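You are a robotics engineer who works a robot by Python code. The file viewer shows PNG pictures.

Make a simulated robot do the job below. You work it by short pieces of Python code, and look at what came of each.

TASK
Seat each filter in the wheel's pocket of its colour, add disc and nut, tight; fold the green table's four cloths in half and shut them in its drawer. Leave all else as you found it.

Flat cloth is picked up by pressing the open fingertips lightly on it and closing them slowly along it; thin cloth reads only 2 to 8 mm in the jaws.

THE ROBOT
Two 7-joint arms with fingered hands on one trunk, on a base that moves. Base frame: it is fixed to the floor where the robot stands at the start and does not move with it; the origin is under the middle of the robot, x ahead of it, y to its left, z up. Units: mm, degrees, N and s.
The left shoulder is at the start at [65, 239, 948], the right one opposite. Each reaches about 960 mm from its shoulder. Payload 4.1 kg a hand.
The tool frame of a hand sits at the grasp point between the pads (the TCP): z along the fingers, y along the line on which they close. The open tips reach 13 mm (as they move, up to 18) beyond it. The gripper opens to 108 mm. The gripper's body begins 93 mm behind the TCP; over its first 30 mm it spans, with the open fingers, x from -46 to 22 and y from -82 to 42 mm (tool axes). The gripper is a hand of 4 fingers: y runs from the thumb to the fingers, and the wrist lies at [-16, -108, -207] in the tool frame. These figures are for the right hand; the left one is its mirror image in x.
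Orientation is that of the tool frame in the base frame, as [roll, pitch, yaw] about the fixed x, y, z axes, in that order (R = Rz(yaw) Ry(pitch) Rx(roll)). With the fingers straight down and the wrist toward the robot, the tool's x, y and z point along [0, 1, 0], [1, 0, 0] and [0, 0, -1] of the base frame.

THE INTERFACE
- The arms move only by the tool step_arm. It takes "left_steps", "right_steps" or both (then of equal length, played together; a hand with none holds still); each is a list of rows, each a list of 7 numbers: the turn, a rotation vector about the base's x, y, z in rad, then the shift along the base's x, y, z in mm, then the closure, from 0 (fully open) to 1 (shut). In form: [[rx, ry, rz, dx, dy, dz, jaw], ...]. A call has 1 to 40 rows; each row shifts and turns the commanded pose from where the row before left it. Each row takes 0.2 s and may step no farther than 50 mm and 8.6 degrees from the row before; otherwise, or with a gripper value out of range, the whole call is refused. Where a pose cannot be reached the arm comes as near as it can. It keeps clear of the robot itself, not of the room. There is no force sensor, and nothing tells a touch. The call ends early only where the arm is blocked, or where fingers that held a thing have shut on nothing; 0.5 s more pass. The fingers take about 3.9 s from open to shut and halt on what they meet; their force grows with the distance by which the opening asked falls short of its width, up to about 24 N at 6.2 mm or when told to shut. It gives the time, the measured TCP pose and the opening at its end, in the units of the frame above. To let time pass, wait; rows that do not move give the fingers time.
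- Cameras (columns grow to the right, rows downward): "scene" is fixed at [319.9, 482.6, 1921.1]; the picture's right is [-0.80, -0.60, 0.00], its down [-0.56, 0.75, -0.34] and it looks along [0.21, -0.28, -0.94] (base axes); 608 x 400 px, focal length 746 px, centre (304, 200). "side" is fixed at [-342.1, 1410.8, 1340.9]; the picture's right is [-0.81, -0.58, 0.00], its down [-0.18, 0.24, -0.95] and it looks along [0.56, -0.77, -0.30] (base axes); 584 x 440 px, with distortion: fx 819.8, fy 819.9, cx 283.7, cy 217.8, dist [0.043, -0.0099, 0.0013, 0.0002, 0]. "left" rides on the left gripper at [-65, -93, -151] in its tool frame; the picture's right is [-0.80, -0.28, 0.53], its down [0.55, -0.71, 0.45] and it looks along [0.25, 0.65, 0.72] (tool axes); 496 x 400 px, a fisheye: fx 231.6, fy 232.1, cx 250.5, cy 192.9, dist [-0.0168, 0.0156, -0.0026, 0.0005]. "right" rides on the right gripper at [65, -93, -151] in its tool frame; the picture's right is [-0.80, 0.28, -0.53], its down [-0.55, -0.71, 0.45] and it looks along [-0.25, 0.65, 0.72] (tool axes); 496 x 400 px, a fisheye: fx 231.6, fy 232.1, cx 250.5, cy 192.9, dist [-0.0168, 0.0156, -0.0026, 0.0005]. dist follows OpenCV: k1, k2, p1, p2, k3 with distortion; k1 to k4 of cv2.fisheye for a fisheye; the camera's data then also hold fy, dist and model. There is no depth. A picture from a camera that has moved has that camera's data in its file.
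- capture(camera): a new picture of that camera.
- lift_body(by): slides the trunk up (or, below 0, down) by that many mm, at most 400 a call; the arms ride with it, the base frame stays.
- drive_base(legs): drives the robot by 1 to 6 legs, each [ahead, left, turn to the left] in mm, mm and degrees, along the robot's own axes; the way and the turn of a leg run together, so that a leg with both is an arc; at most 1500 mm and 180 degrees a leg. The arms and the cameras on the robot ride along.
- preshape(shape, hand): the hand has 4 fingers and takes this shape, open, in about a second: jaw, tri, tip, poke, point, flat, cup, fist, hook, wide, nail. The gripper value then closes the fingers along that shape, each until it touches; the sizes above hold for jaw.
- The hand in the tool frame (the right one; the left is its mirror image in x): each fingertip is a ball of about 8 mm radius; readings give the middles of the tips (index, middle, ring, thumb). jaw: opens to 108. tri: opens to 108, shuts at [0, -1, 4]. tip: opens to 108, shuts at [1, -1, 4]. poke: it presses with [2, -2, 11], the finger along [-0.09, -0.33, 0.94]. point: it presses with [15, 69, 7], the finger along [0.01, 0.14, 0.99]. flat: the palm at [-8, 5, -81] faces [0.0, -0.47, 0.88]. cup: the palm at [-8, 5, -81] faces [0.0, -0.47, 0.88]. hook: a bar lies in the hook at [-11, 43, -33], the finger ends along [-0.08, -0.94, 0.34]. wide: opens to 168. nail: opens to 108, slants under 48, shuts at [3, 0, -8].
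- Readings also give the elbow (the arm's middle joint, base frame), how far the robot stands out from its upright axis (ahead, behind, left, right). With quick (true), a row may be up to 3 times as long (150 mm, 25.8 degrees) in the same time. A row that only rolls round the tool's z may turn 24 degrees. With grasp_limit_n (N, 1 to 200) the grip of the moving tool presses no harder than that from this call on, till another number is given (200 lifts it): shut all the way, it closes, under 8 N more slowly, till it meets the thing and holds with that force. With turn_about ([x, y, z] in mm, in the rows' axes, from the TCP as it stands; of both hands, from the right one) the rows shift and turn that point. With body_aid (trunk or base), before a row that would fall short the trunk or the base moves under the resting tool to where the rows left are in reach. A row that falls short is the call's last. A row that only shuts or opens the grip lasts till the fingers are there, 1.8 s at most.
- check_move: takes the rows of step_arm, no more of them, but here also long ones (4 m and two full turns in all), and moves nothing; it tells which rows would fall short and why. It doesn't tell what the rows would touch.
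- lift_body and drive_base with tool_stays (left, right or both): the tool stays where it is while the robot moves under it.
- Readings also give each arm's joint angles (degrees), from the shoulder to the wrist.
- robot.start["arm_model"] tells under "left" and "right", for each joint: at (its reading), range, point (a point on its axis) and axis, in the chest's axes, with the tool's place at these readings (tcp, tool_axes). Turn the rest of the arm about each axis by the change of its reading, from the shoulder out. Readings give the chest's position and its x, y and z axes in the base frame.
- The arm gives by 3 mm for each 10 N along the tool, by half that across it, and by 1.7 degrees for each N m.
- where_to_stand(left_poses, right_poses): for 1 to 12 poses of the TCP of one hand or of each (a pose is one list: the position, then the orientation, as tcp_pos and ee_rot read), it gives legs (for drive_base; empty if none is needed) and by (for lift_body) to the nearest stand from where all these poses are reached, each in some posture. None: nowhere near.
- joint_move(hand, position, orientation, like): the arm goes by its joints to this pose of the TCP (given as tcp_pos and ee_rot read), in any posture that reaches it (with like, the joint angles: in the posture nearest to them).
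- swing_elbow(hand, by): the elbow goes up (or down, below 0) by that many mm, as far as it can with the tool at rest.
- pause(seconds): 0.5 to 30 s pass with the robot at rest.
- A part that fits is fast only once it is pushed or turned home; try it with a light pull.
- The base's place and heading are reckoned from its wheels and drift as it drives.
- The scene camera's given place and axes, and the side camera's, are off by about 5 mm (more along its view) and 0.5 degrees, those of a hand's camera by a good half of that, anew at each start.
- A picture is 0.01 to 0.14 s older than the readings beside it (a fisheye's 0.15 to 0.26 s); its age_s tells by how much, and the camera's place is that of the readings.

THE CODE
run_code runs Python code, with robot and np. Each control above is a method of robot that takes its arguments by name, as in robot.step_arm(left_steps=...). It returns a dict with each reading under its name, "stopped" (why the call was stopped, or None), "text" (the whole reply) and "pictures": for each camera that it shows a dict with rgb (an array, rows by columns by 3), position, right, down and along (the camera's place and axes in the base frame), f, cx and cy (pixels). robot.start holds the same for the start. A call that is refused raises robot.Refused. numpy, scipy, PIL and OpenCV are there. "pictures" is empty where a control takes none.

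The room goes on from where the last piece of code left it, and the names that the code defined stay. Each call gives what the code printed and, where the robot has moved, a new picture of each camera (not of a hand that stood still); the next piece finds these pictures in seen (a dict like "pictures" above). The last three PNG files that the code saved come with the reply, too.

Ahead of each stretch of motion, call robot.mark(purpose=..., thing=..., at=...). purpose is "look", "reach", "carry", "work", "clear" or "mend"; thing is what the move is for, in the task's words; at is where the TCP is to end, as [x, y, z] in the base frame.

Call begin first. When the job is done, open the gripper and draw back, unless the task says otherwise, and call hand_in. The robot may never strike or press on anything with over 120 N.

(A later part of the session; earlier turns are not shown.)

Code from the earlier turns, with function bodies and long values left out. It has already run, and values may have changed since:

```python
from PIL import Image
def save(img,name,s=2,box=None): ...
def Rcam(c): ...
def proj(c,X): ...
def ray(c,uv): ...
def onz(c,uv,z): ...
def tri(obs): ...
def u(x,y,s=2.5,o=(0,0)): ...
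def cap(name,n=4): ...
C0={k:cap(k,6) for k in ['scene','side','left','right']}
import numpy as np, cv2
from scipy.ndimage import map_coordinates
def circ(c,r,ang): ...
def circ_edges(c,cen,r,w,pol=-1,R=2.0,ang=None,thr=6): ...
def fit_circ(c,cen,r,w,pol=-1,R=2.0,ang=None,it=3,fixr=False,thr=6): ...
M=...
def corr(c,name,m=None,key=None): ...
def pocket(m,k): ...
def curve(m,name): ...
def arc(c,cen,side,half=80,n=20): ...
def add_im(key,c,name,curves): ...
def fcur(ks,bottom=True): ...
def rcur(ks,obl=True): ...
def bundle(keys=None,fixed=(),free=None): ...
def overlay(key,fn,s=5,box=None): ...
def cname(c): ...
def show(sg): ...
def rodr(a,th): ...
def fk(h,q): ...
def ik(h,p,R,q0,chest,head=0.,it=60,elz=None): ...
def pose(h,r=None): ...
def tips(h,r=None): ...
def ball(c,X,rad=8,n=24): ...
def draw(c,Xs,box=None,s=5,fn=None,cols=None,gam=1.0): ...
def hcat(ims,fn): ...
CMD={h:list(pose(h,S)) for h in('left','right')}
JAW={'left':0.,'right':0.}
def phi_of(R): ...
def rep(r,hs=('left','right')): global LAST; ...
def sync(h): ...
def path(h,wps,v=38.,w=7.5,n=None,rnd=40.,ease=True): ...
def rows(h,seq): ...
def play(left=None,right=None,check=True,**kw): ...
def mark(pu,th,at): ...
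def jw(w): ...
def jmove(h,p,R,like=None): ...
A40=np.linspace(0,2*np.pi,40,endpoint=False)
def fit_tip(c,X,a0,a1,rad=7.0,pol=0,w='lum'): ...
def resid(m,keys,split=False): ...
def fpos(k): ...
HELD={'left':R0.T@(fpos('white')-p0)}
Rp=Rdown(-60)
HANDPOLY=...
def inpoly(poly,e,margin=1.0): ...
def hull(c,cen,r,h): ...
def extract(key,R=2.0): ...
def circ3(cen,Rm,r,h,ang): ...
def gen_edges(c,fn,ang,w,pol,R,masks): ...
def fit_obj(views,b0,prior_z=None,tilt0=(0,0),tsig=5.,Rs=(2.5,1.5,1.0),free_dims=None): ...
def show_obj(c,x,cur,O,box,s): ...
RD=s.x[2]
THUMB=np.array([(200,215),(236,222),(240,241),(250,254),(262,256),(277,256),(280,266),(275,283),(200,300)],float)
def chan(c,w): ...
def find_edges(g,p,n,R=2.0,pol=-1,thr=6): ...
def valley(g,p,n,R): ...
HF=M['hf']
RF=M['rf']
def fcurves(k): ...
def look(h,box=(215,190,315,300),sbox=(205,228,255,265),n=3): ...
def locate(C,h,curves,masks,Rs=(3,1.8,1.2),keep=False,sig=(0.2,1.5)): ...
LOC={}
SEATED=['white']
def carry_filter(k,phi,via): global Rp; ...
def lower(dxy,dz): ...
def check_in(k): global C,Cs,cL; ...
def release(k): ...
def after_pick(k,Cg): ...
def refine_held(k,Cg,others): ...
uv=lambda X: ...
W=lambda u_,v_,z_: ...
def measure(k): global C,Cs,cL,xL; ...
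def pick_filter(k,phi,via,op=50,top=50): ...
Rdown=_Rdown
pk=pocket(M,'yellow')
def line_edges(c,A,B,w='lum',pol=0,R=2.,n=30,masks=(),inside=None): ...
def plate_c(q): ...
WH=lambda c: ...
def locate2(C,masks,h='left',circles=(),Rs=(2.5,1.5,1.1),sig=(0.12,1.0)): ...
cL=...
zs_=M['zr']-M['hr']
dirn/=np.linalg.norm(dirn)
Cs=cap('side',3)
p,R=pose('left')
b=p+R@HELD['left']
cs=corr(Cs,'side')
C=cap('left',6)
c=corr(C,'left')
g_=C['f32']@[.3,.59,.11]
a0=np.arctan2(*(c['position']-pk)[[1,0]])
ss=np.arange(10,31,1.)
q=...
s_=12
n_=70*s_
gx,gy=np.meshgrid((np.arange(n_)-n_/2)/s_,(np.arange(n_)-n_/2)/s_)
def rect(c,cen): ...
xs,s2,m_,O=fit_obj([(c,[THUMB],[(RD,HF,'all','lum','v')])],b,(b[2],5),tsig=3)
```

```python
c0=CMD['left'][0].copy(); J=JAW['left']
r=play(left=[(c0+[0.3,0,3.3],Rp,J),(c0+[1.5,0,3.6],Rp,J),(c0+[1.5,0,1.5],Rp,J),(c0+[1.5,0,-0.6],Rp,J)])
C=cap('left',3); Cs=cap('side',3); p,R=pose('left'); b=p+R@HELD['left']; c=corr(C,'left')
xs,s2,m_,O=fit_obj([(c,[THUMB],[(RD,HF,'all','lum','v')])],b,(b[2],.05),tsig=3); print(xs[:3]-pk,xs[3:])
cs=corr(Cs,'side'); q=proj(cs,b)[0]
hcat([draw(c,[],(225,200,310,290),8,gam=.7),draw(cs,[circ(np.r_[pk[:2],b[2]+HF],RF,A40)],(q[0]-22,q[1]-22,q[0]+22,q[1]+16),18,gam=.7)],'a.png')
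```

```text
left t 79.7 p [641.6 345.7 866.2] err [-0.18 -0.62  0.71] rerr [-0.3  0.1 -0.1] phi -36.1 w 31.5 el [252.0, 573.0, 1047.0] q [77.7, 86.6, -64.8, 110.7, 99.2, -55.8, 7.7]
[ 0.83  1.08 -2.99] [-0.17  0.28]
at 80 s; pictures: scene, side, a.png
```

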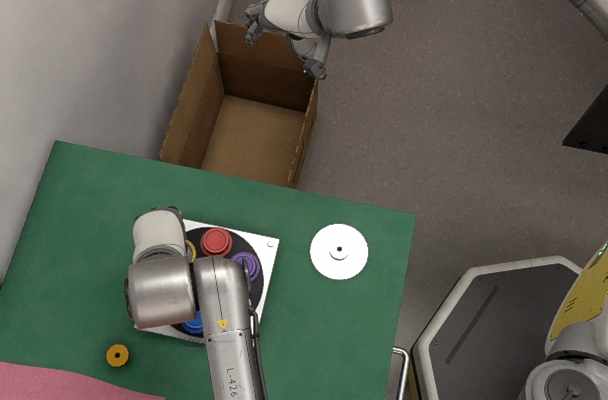

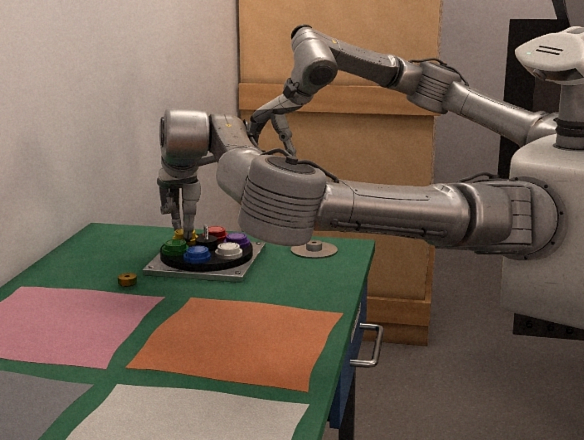

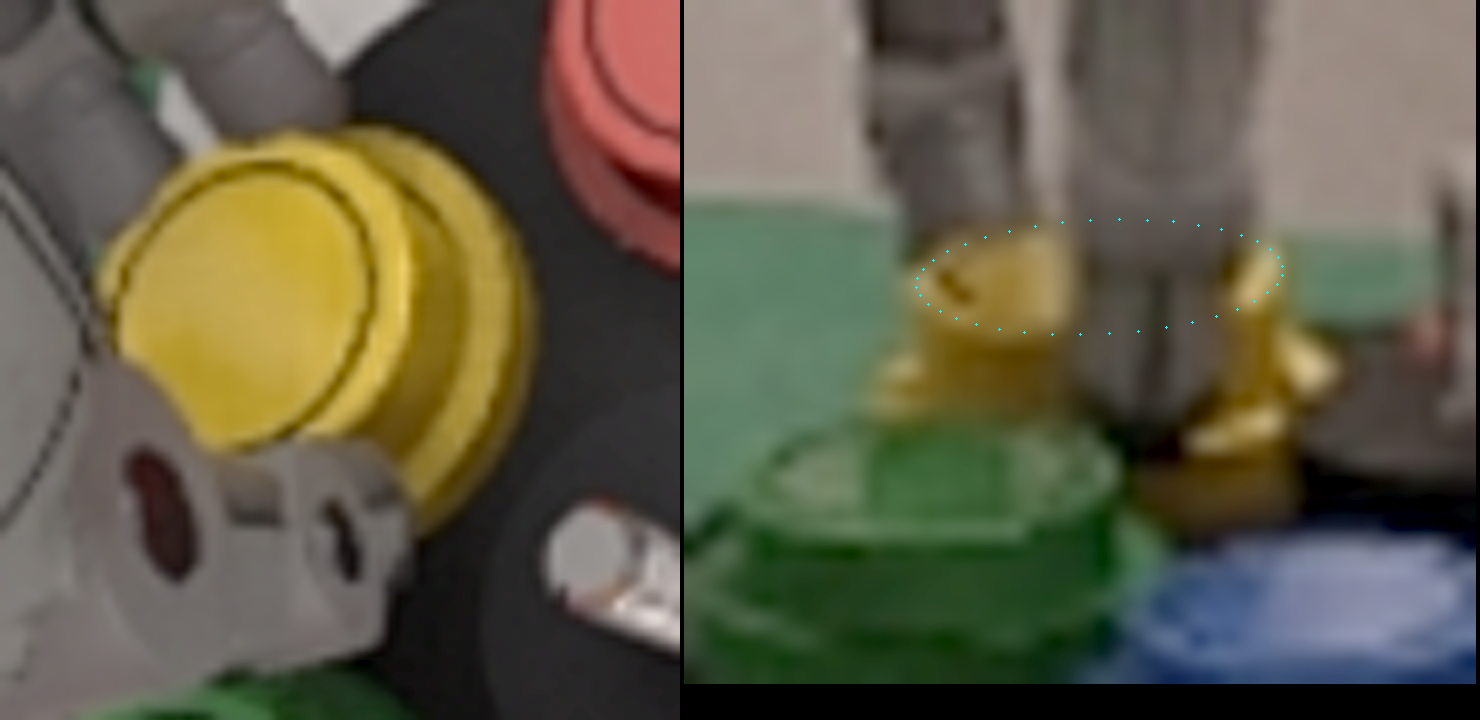

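```python
release('yellow')
dp=np.array([M['dx'],M['dy'],M['zt']]); c0=CMD['left'][0]
mark('reach','disc',dp+[0,0,17])
r=play(left=path('left',[(c0+[0,-15,25],Rdown(-42),None),((560,250,912),Rdown(-75),jw(48)),(dp+[0,0,65],Rdown(-97),jw(48)),(dp+[0,0,42],Rdown(-97),jw(48))],rnd=20))
C=cap('left',4); Cs=cap('side',4); Cc=cap('scene',4)
save(Cc['rgb'],'a.png',7,(135,215,285,350)); save(Cs['rgb'],'b.png',10,(145,215,275,285)); save(C['rgb'],'c.png',7,(190,160,350,330))
```

```text
left t 81.6 p [641.6 344.9 890.8] err [-0.18 -1.42  0.31] rerr [-0.28 -0.04 -0.1 ] phi -36.1 w 44.9 el [253.0, 571.0, 1054.0] q [79.7, 86.5, -63.4, 109.5, 101.1, -58.8, 7.3]
left t 84.3 p [457.  190.7 864.4] err [-0.42 -1.26  0.16] rerr [-0.1   0.01  0.2 ] phi -96.8 w 48.0 el [270.0, 564.0, 1046.0] q [78.3, 83.2, -53.8, 130.4, 129.5, -64.5, -32.9]
at 84 s; pictures: scene, left, side, a.png, b.png, c.png
```

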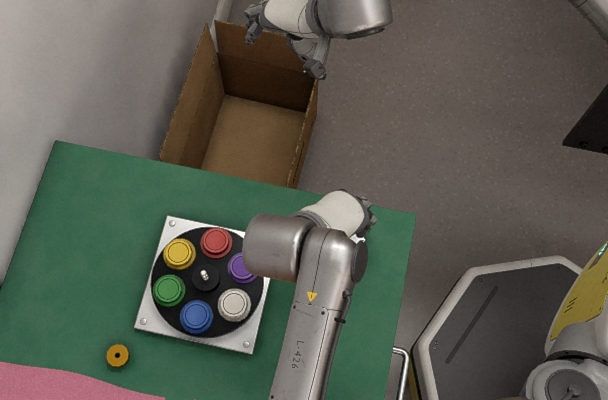

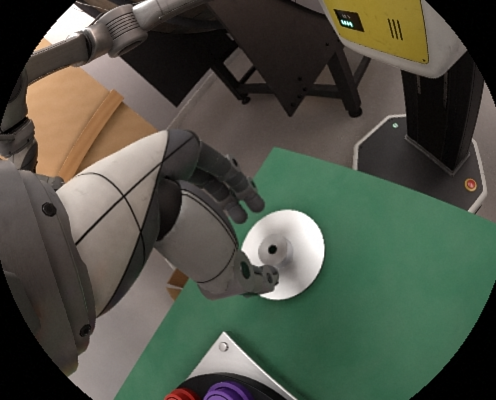

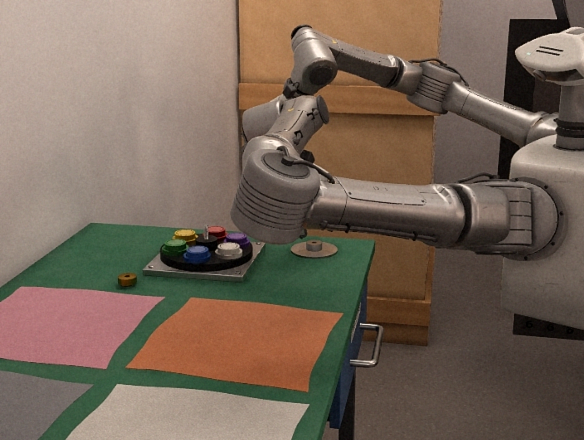

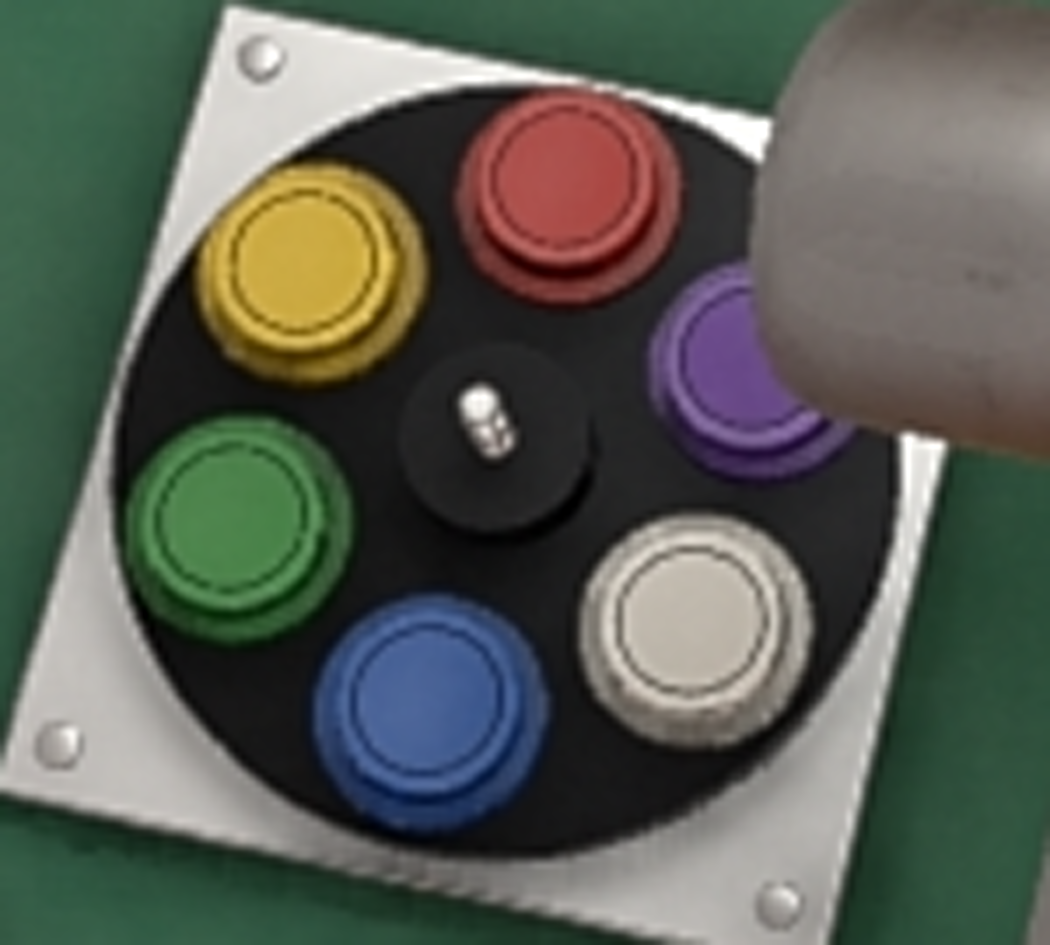

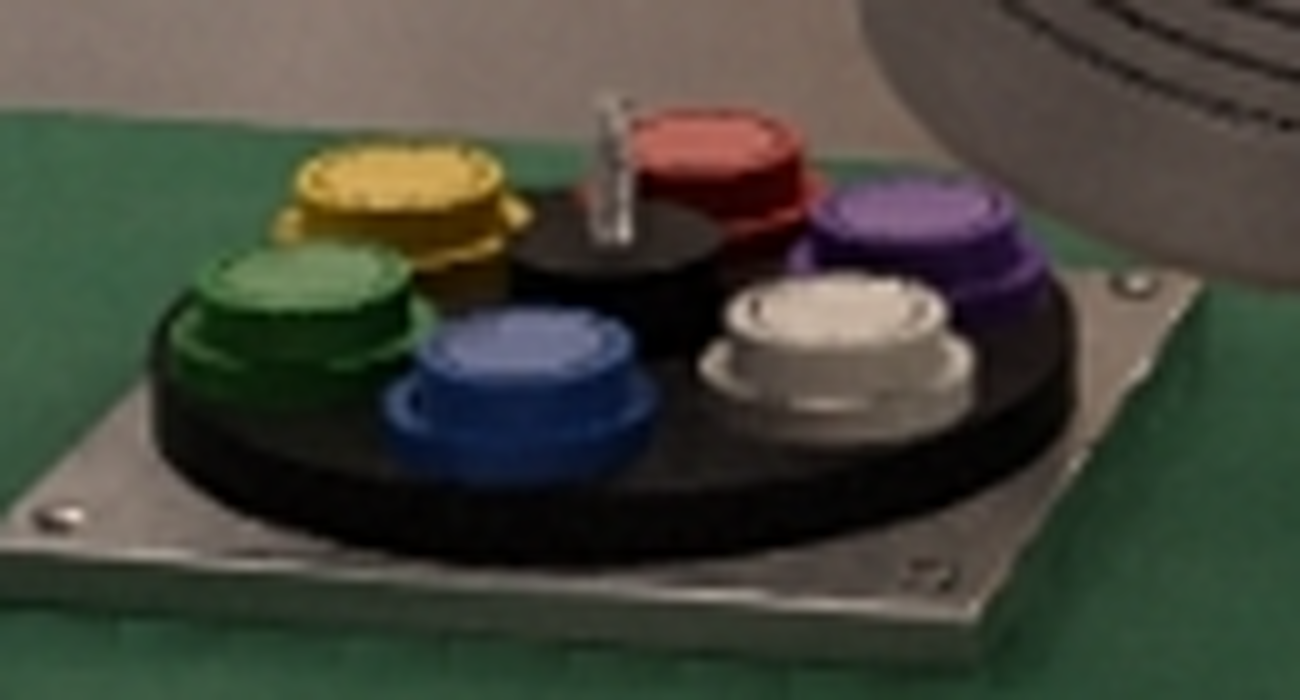

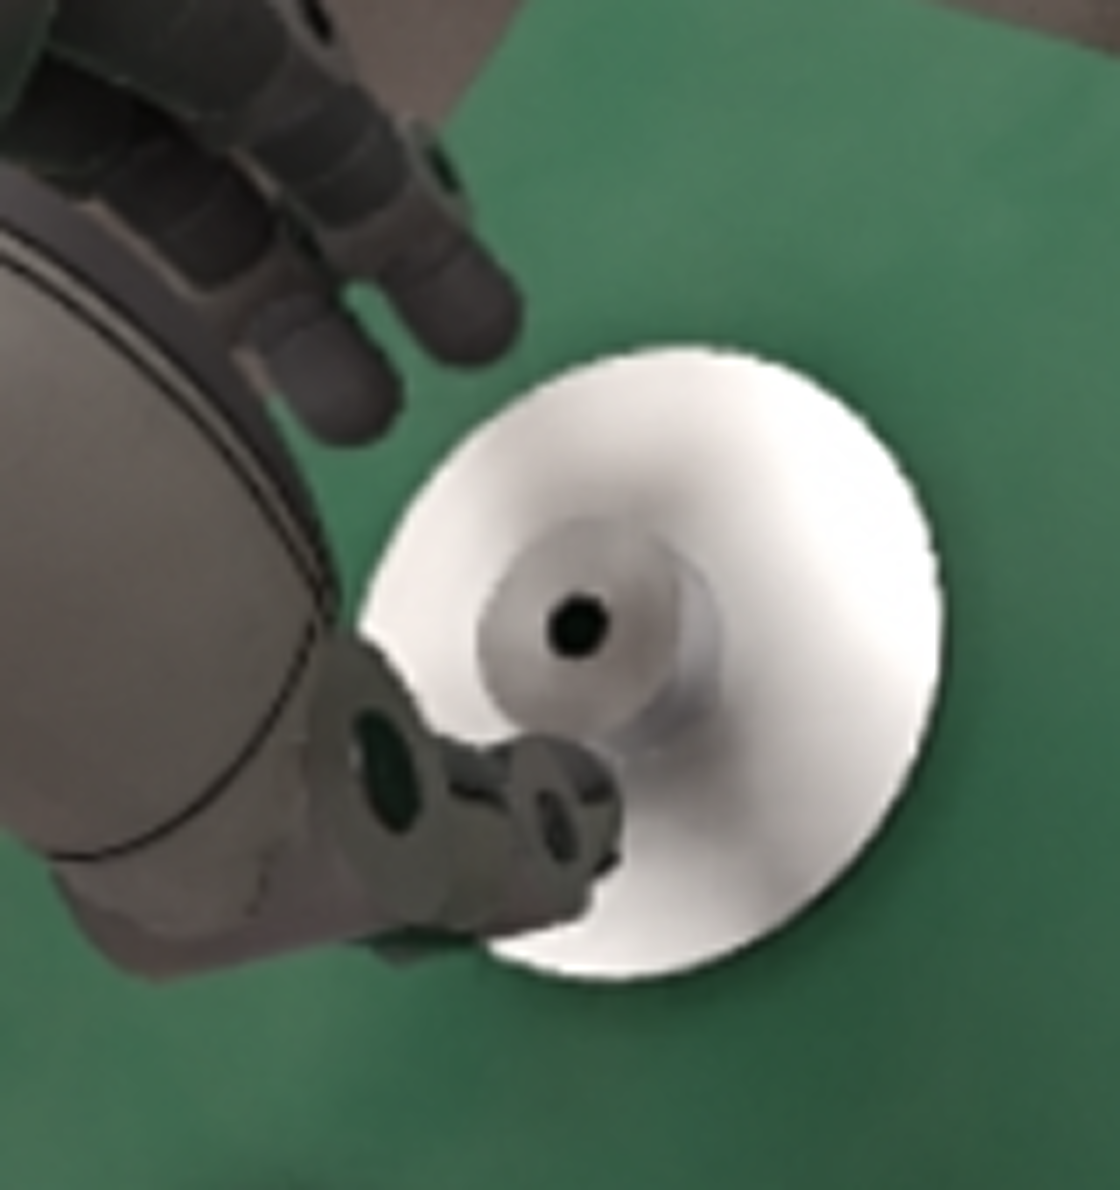

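```python
c=corr(C,'left'); cs=corr(Cs,'side'); cc=corr(Cc,'scene')
xd,s2,m_,O=fit_obj([(c,[HANDPOLY+[2,12],HANDPOLY],[(M['dr'],M['dh'],'all','lum',-1)])],dp,(M['zt'],.05),tsig=.1,Rs=(3,1.5,1)); print('disc',xd[:3]-dp,m_)
hp=u(578,626,7,(190,160))
for hb in (12,13,14,15): print(hb,onz(c,hp,M['zt']+hb)[0]-xd[:3],fit_circ(c,onz(c,hp,M['zt']+hb)[0],4,'lum',1)[1], 'boss',np.linalg.norm(onz(c,u(478,640,7,(190,160)),M['zt']+hb)[0]-onz(c,hp,M['zt']+hb)[0]))
cy=lambda cen,r,h:[circ(cen,r,A40),circ(cen+[0,0,h],r,A40)]
W0=np.array([M['wx'],M['wy'],0])
hcat([draw(cs,cy(dp+[0,0,2.3],14.5,11.7)+cy(dp,44.1,2.3),(285,234,345,262),14,gam=.7),draw(cs,cy(W0+[0,0,862.5],3.2,26)+[circ(W0+[0,0,862.5],20,A40)],(190,218,222,248),20,gam=.7)],'a.png')
ims=[]
for key in ('l12','l20','l22','l15'):
    (Ck,_,_),ob,cor=LOC[key]; m=dict(M); m.update({f'{key}_{i}':cor[i] for i in range(6)}); ck=corr(Ck,'left',m,key); q=proj(ck,W0+[0,0,872])[0]
    ims.append(draw(ck,cy(W0+[0,0,862.5],3.2,26)+[circ(W0+[0,0,862.5],20,A40)],(q[0]-30,q[1]-30,q[0]+35,q[1]+32),10,gam=.6))
hcat(ims[:2],'b.png'); hcat(ims[2:],'c.png')
```

```text
disc [ 0.33  0.41 -0.  ] 0.13542952586977147
12 [ 0.33 -1.26 12.  ] 4.667484715452186 boss 14.94525546984812
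13 [ 0.05 -0.71 13.  ] 4.641338460211318 boss 14.861937811273407
14 [-0.24 -0.16 14.  ] 4.615193579011507 boss 14.778620152698629
15 [-0.52  0.38 15.  ] 4.589050120370941 boss 14.695302494123915
at 84 s; pictures: a.png, b.png, c.png
```

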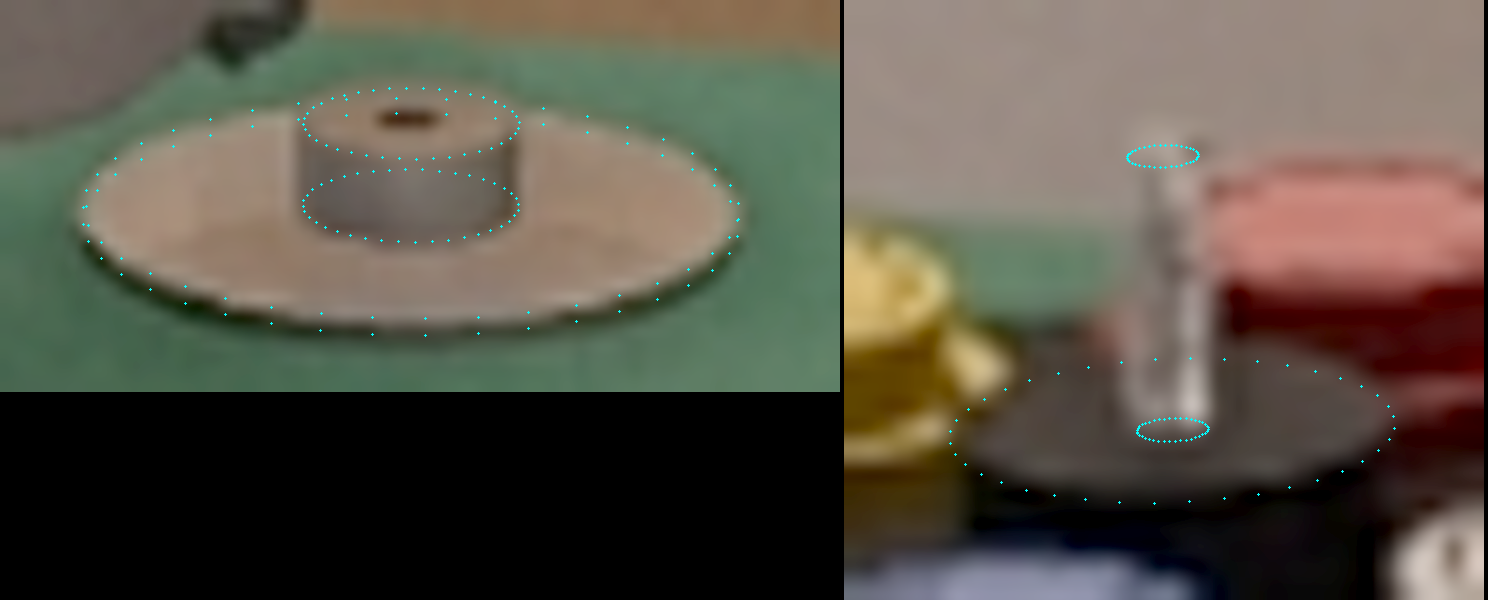

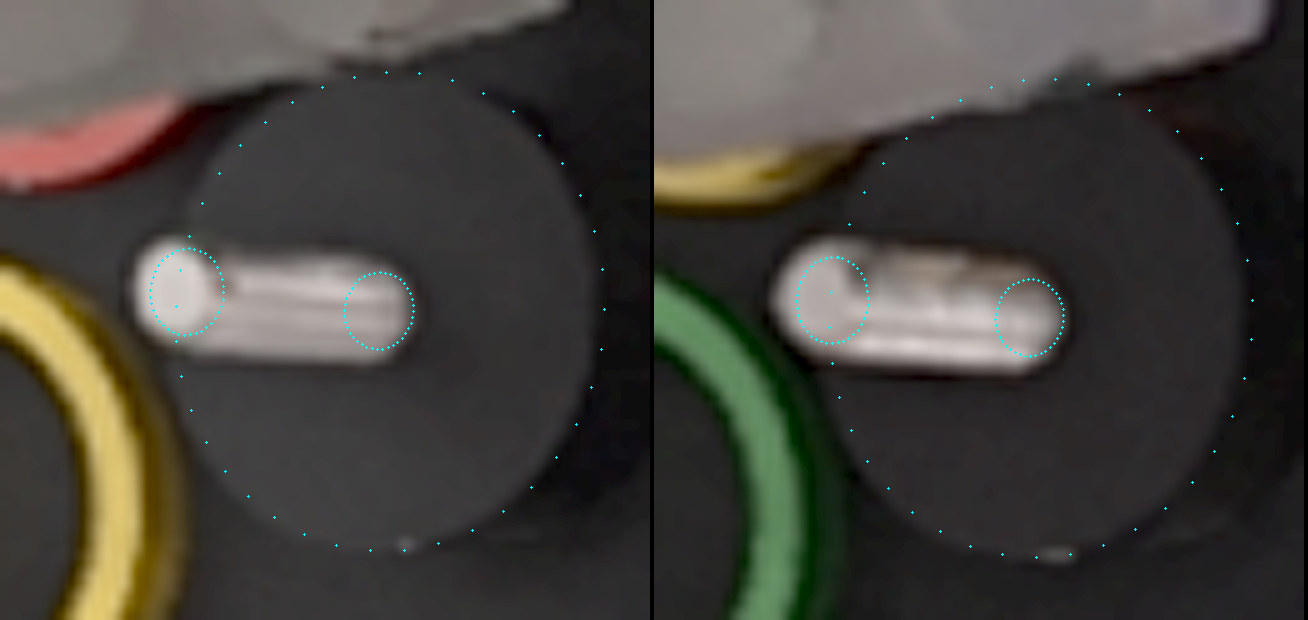

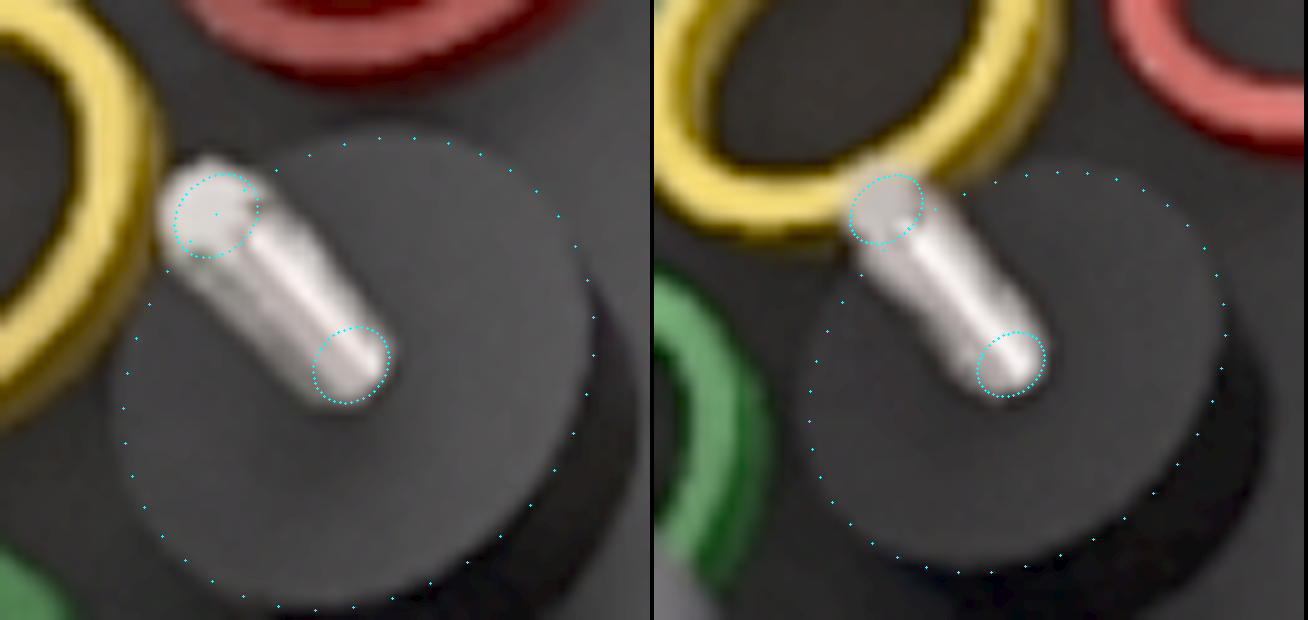

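```python
Rg=CMD['left'][1]; g=xd[:3]+[0.4,1.0,15.4]-1.2*Rg[:,1]
r=play(left=[(g+[0,0,z],Rg,jw(48)) for z in (18,9,3,0)])
assert np.linalg.norm(pose('left')[0]-g)<2.2
r=play(left=[(g,Rg,jw(16))],grasp_limit_n=14); print(r['left_fingertips'])
Cg=cap('left',3); cg=corr(Cg,'left'); p0,R0=pose('left')
HP2=np.array([(0,150),(60,180),(110,148),(166,126),(195,126),(203,140),(226,156),(238,157),(248,178),(258,183),(266,200),(276,220),(256,222),(240,228),(242,238),(252,247),(277,248),(280,262),(275,281),(240,290),(210,298),(195,280),(158,248),(130,290),(100,320),(70,400),(0,400)],float)
dcur=[(M['dr'],M['dh'],'all','lum',-1),(4.55,14,'all','lum',1)]
x,s2,m_,O=fit_obj([(cg,[HP2],dcur)],xd[:3],(M['zt'],.05),tsig=.1); print(x[:3]-xd[:3],m_,R0.T@(x[:3]-p0)); XD0=x.copy()
x,s2,m_,O=fit_obj([(cg,[HP2],dcur)],xd[:3],(M['zt'],5),tsig=3); print('free',x[3:],m_,R0.T@(x[:3]-p0)); XD1=x.copy()
Image.fromarray(show_obj(cg,x,dcur,O,(200,170,340,315),7)).save('a.png')
```

```text
left t 85.6 p [458.  193.5 838.1] err [-0.29 -1.06  0.46] rerr [-0.19  0.12  0.2 ] phi -96.8 w 48.0 el [270.0, 567.0, 1036.0] q [75.3, 83.1, -55.0, 131.5, 126.7, -62.4, -34.0]
left t 87.1 p [457.9 193.6 838. ] err [-0.39 -0.96  0.36] rerr [-0.19  0.12  0.2 ] phi -96.8 w 25.3 el [270.0, 567.0, 1036.0] q [75.3, 83.1, -55.0, 131.5, 126.7, -62.4, -34.0]
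[[-9.7, 18.5, 4.1], [9.7, 19.1, 4.5], [27.3, -6.3, -66.3], [0.6, -20.2, 2.5]]
[-0.4  -0.08  0.01] 0.20386873405356024 [-0.36  1.31 15.75]
free [ 0.24 -2.07] 0.07920845135179691 [-0.51  0.27 13.98]
at 87 s; pictures: scene, left, side, a.png
```

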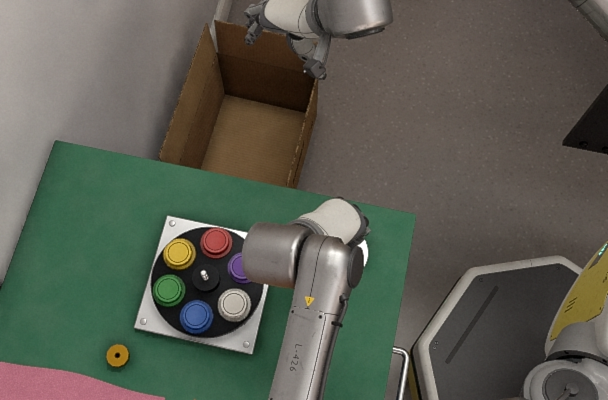

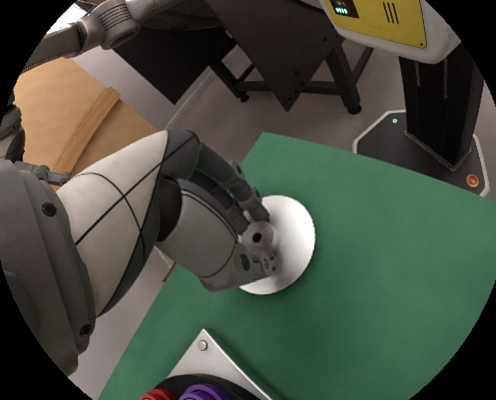

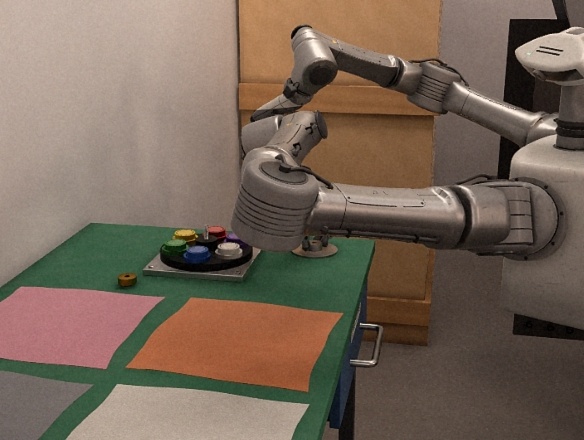

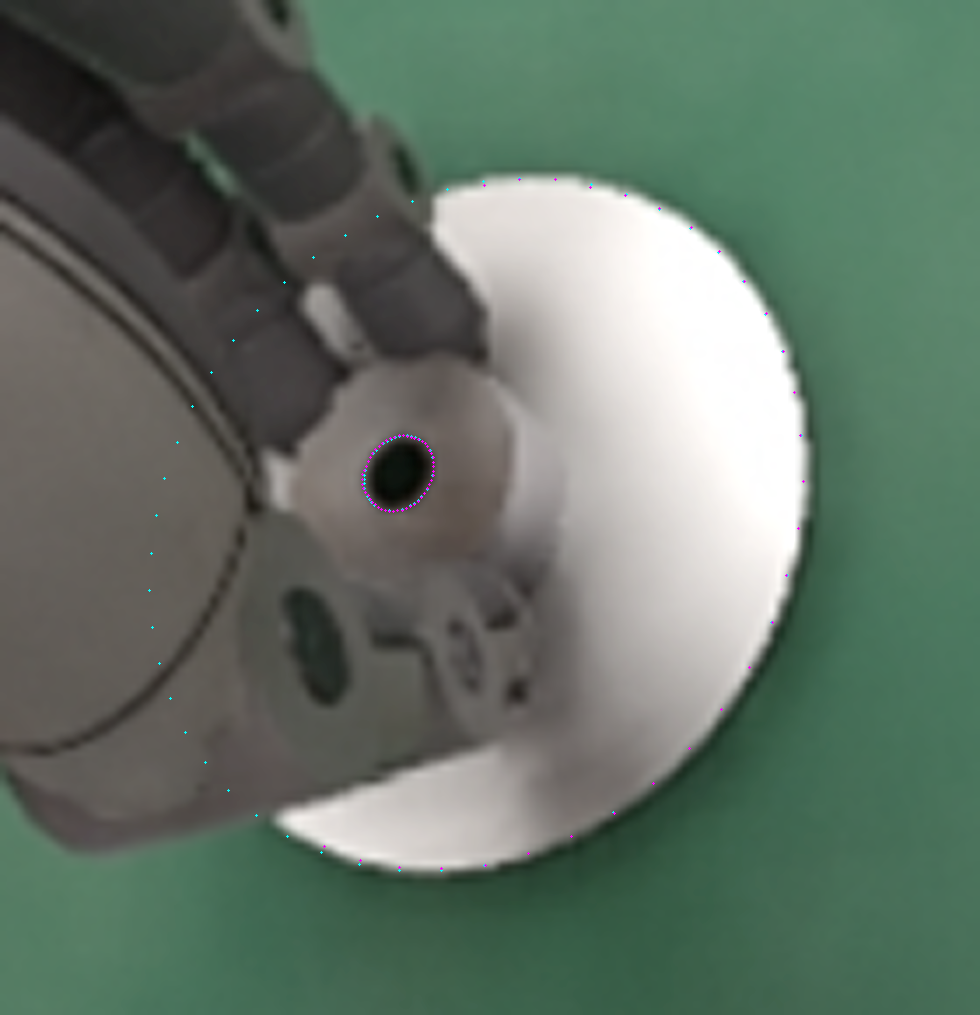

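```python
HELD['left']=np.array([-0.3,1.2,15.5]); ST=np.array([M['wx'],M['wy'],890.]); ZH=863.5
Rp=Rdown(-30); hv=ST+[0.5,0.7,4.5]-Rp@HELD['left']
mark('carry','disc',hv-[0,0,31]); c0=CMD['left'][0]
r=play(left=path('left',[(c0+[0,0,55],None,None),((540,290,925),Rdown(-60),None),(hv+[0,0,13],Rp,None),(hv,Rp,None)],rnd=15))
C=cap('left',4); Cs=cap('side',5); Cc=cap('scene',5)
p,R=pose('left'); b=p+R@HELD['left']; c=corr(C,'left'); cs=corr(Cs,'side'); cc=corr(Cc,'scene')
dX=cy(b,44.1,2.3)
draw(cc,dX,(150,220,270,340),8,'a.png'); draw(cs,dX+cy(ST-[0,0,26],4,26),(170,205,245,255),18,'b.png',gam=.7); draw(c,dX,(180,140,400,360),5,'c.png')
```

```text
left t 90.0 p [586.5 351.1 909.6] err [ 0.32 -0.95 -0.4 ] rerr [-0.22  0.01 -0.3 ] phi -30.3 w 23.8 el [200.0, 587.0, 1070.0] q [80.2, 95.0, -62.3, 120.5, 99.3, -58.8, 18.0]
at 90 s; pictures: scene, left, side, a.png, b.png, c.png
```

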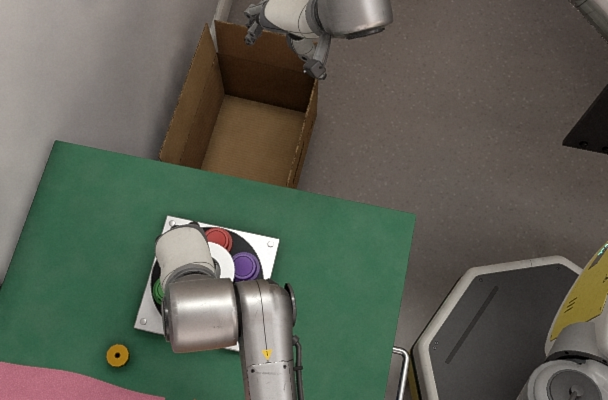

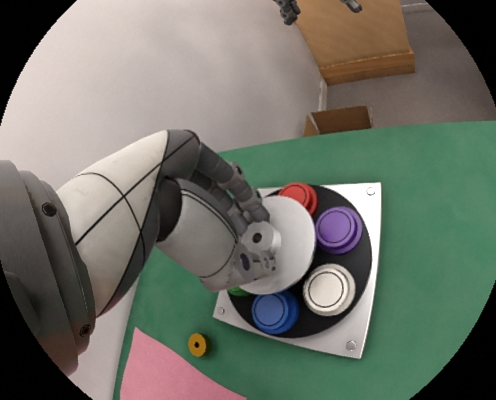

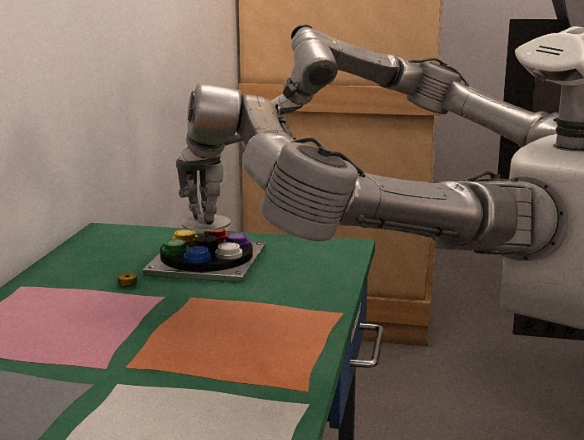

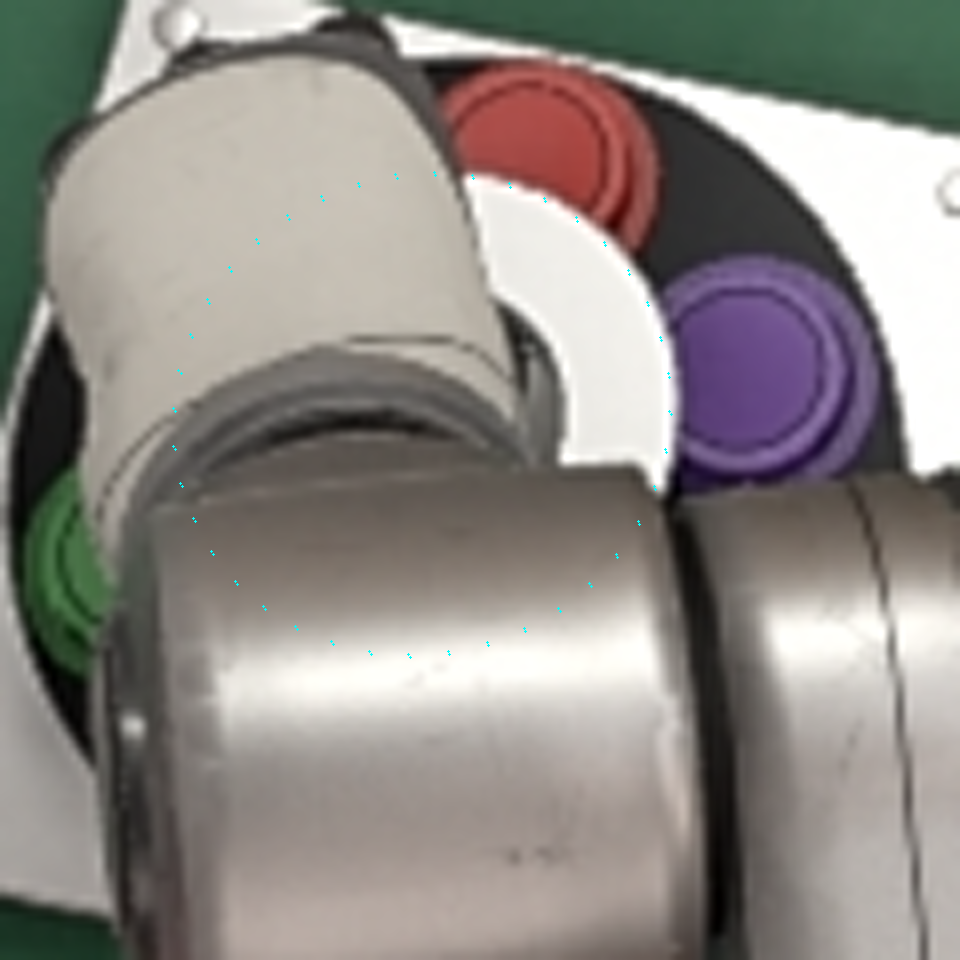

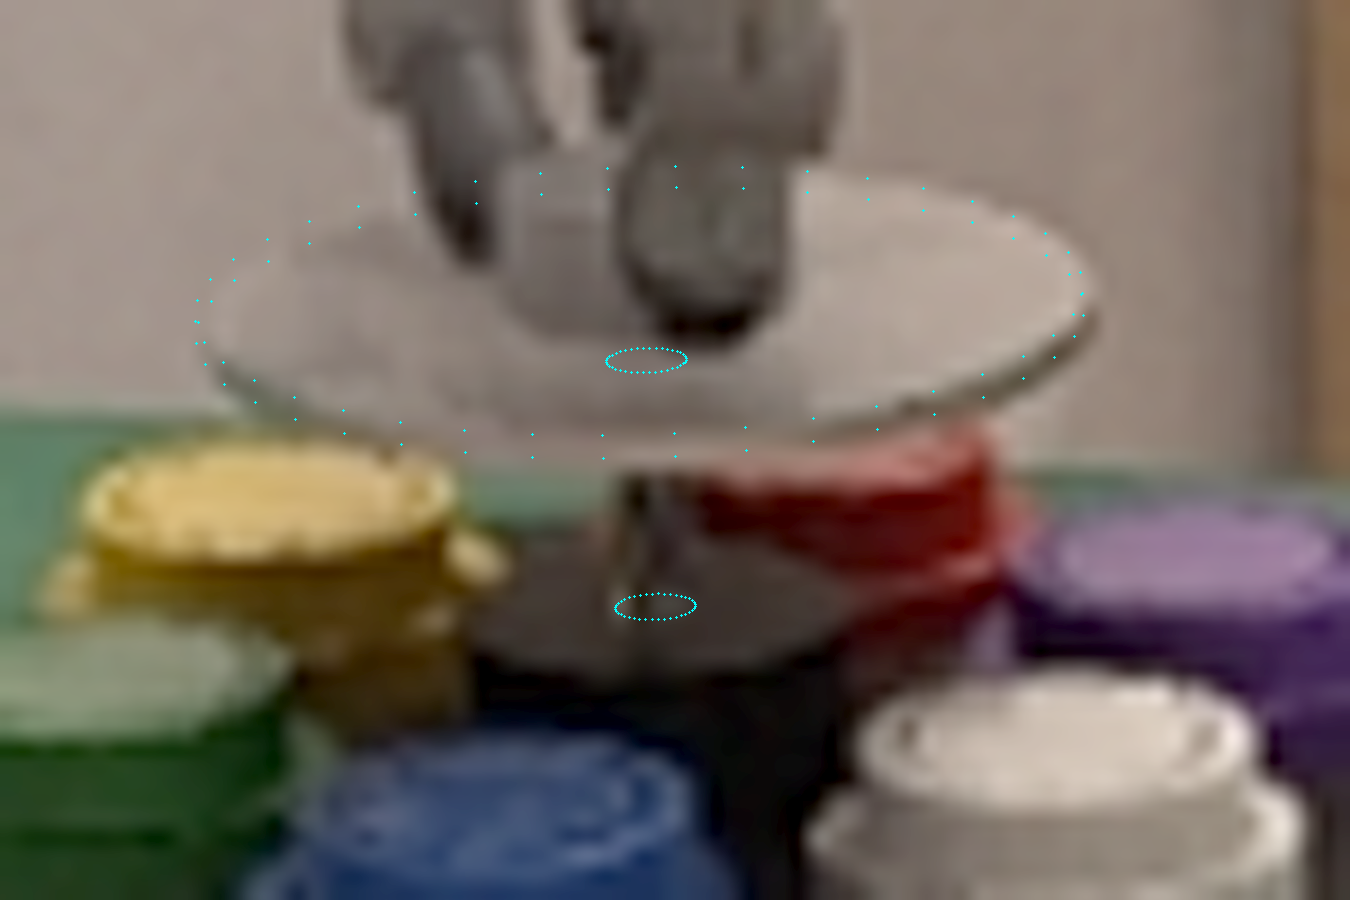

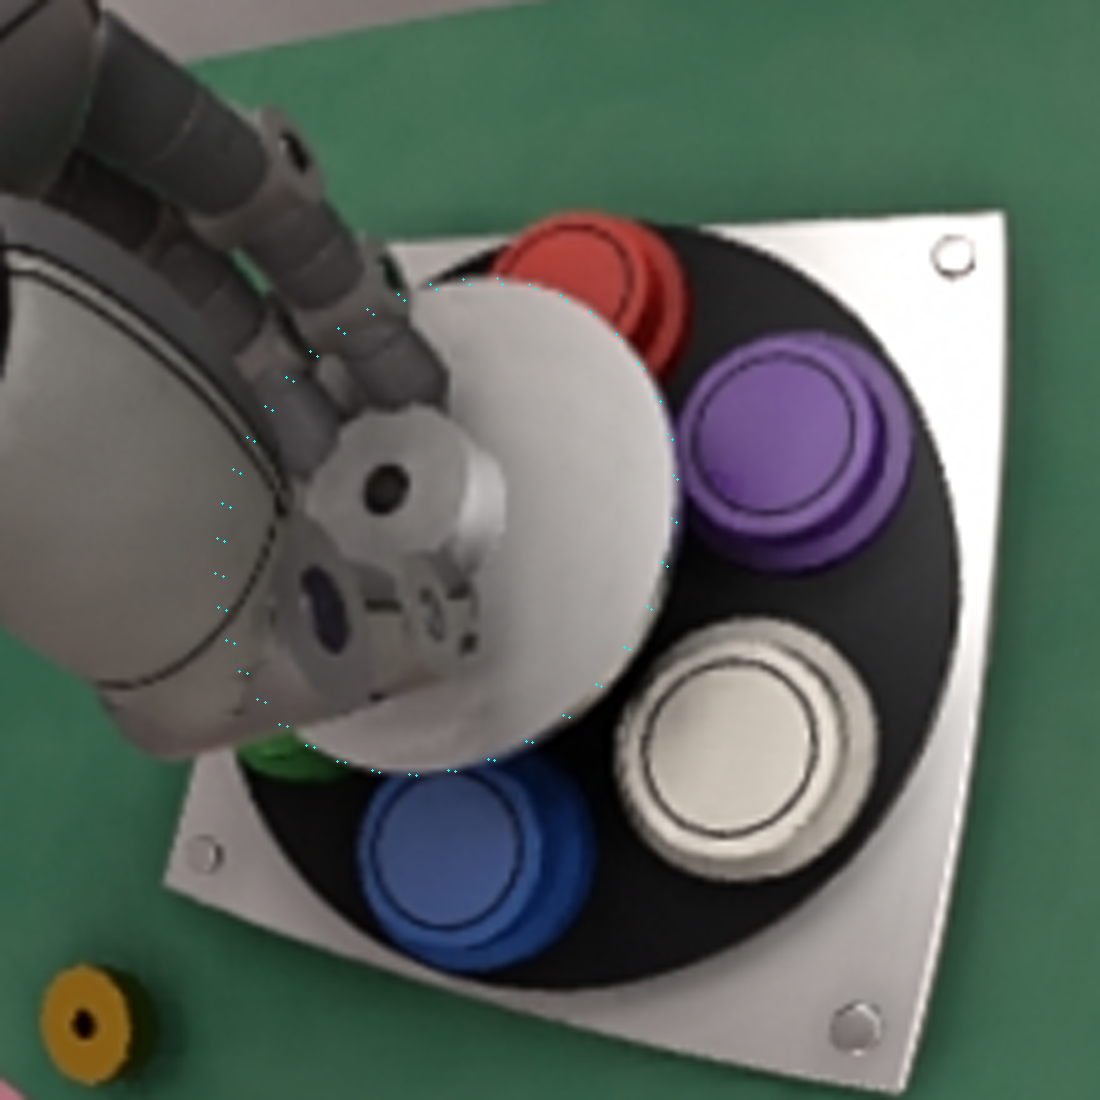

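```python
cL,sh,E=locate2(C,[HP2,hull(c,b,45,3)],circles=[(pocket(M,'white'),M['ro'],'all','lum',-1)])
smask=np.array([(150,200),(208,200),(210,243),(221,275),(240,277),(240,400),(150,400)],float)
vs_=(cc,[smask],[(M['dr'],M['dh'],'all','lum',-1)])
sdm=np.array([(150,200),(216,200),(216,240),(150,240)],float)
vd_=(cs,[sdm],[(M['dr'],M['dh'],'all','lum',-1)])
vl_=(cL,[HP2],dcur)
for nm,v in (('scene',[vs_]),('hand',[vl_]),('scene+hand',[vs_,vl_]),('all',[vs_,vl_,vd_])):
    x,s2,m_,O=fit_obj(v,b,(b[2],.3 if len(v)==1 else 2),tsig=.5 if nm=='scene' else 2,Rs=(2,1.2,1)); print(nm,x[:3]-ST,x[3:],s2,round(m_,2))
# stud top in the scene camera
c0_=corr(C0['scene'],'scene'); print(proj(c0_,ST),proj(c0_,ST-[0,0,26.5])); print(np.arange(198,213)); print((C0['scene']['f32'][267:283,198:213]@[.3,.59,.11]).round().astype(int))
print(np.arange(176,186)); print((Cs['f32'][219:228,176:186]@[.3,.59,.11]).round().astype(int)); print(np.arange(226,236)); print((Cs['f32'][217:226,226:236]@[.3,.59,.11]).round().astype(int))
q=proj(cs,circ(np.r_[ST[:2],b[2]+1],44.1,np.linspace(0,6.283,400))); print(q.min(0),q.max(0))
```

```text
locate n 94 res 0.14 rot [ 0.04  0.07 -0.05] tcp shift [-0.68  0.49  1.33]
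scene [-0.04 -0.87  4.1 ] [0.   0.02] [0.46 0.27 0.3  0.5  0.5 ] 0.07
hand [ 0.89 -0.13  4.4 ] [0.23 1.64] [0.3  0.11 0.26 0.5  0.96] 0.13
scene+hand [-0.25  0.01  6.22] [1.04 1.14] [0.33 0.11 0.41 0.5  0.9 ] 0.16
all [ 0.68 -0.05  5.76] [ 0.88 -1.47] [0.2  0.1  0.38 0.48 0.68] 0.19
[[203.07 272.36]] [[205.27 276.92]]
[198 199 200 201 202 203 204 205 206 207 208 209 210 211 212]
[[ 38  37  37  37  37  38  38  37  37  38  39  39  39  40  40]
 [ 38  37  38  36  33  33  35  36  38  39  38  38  38  39  38]
 [ 38  37  36  29  31  54  45  31  36  38  39  39  39  38  38]
 [ 38  36  32  59 115 154 137  72  33  35  38  38  39  39  39]
 [ 36  31  54 155 242 245 242 164  59  30  38  38  39  39  39]
 [ 35  28  82 207 241 235 241 194  79  27  36  38  39  39  40]
 [ 35  29  66 177 235 236 232 162 105  42  32  38  38  39  39]
 [ 35  30  49 135 197 215 183 130 182  85  30  36  37  39  38]
 [ 34  31  40  86  96 134 163 157 228 115  34  34  38  39  38]
 [ 34  32  29  44  91 159 232 153 128 124  64  33  36  38  38]
 [ 33  33  30  32  74 126 192 172 128 188  97  34  35  37  38]
 [ 34  32  32  26  39  85 131 193 149 191  85  29  36  37  39]
 [ 33  32  31  28  22  51 127 181 143  89  36  31  36  37  38]
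 [ 33  31  30  29  24  23  51  71  57  25  27  33  35  36  38]
 [ 33  31  29  27  26  24  21  21  21  26  32  34  36  37  39]
 [ 32  31  29  27  27  26  26  27  28  30  31  34  35  37  39]]
[176 177 178 179 180 181 182 183 184 185]
[[123 123 123 122 121 119 120 120 123 124]
 [124 124 124 123 121 121 123 129 126 122]
 [124 124 122 122 121 121 130 126 122 120]
 [125 126 123 122 122 122 129 122 119 118]
 [124 125 123 122 122 120 131 120 119 117]
 [123 122 121 122 123 106 117 115 116 115]
 [121 121 120 121 123 110  81  97 104 106]
 [122 121 120 120 122 121  87  72  77  92]
 [120 121 120 119 120 123 127  92  73  75]]
[226 227 228 229 230 231 232 233 234 235]
[[150 125 104 101 106 105 106 105 103 100]
 [149 149 145 114 102 106 107 106 105 100]
 [147 148 148 145 111 105 107 105 105 102]
 [145 145 147 151 129 105 106 104 105 102]
 [146 145 146 152 127 108 107 103 102 102]
 [145 148 153 148  85 108 108 104 103 101]
 [148 148 128  86  74 110 107 105 103 100]
 [135 107  59  61  99 111 106 106 105 103]
 [ 79  62  69 103 114 110 106 104 103 103]]
[180.57 214.51] [229.94 229.56]
at 90 s; pictures: none, as the robot has not moved
```

```python
c0=CMD['left'][0].copy(); J=JAW['left']; d=np.array([0,0.3,0])
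r=play(left=[(c0+d-[0,0,z],Rp,J) for z in (2.5,4.5,6,7.5,9)]); print(r['left_fingertips'])
C=cap('left',2); Cs=cap('side',3); p,R=pose('left'); b=p+R@HELD['left']; c=corr(C,'left'); cs=corr(Cs,'side')
x,s2,m_,O=fit_obj([(c,[HP2],dcur)],b,(b[2],2),tsig=3); print(x[3:],m_,R.T@(x[:3]-p))
draw(cs,cy(b,44.1,2.3),(170,205,245,255),14,'b.png',gam=.7)
```

```text
left t 91.5 p [586.  351.9 900.8] err [-0.18 -0.45 -0.2 ] rerr [-0.27 -0.07 -0.3 ] phi -30.3 w 23.8 el [199.0, 588.0, 1068.0] q [79.2, 95.2, -62.6, 121.1, 98.4, -57.6, 18.1]
[[-8.9, 17.6, 4.3], [10.2, 18.1, 4.0], [26.9, -4.5, -70.6], [0.6, -20.2, 2.5]]
[1.21 1.01] 0.1279226742817195 [-0.42  1.04 14.64]
at 91 s; pictures: scene, left, side, b.png
```

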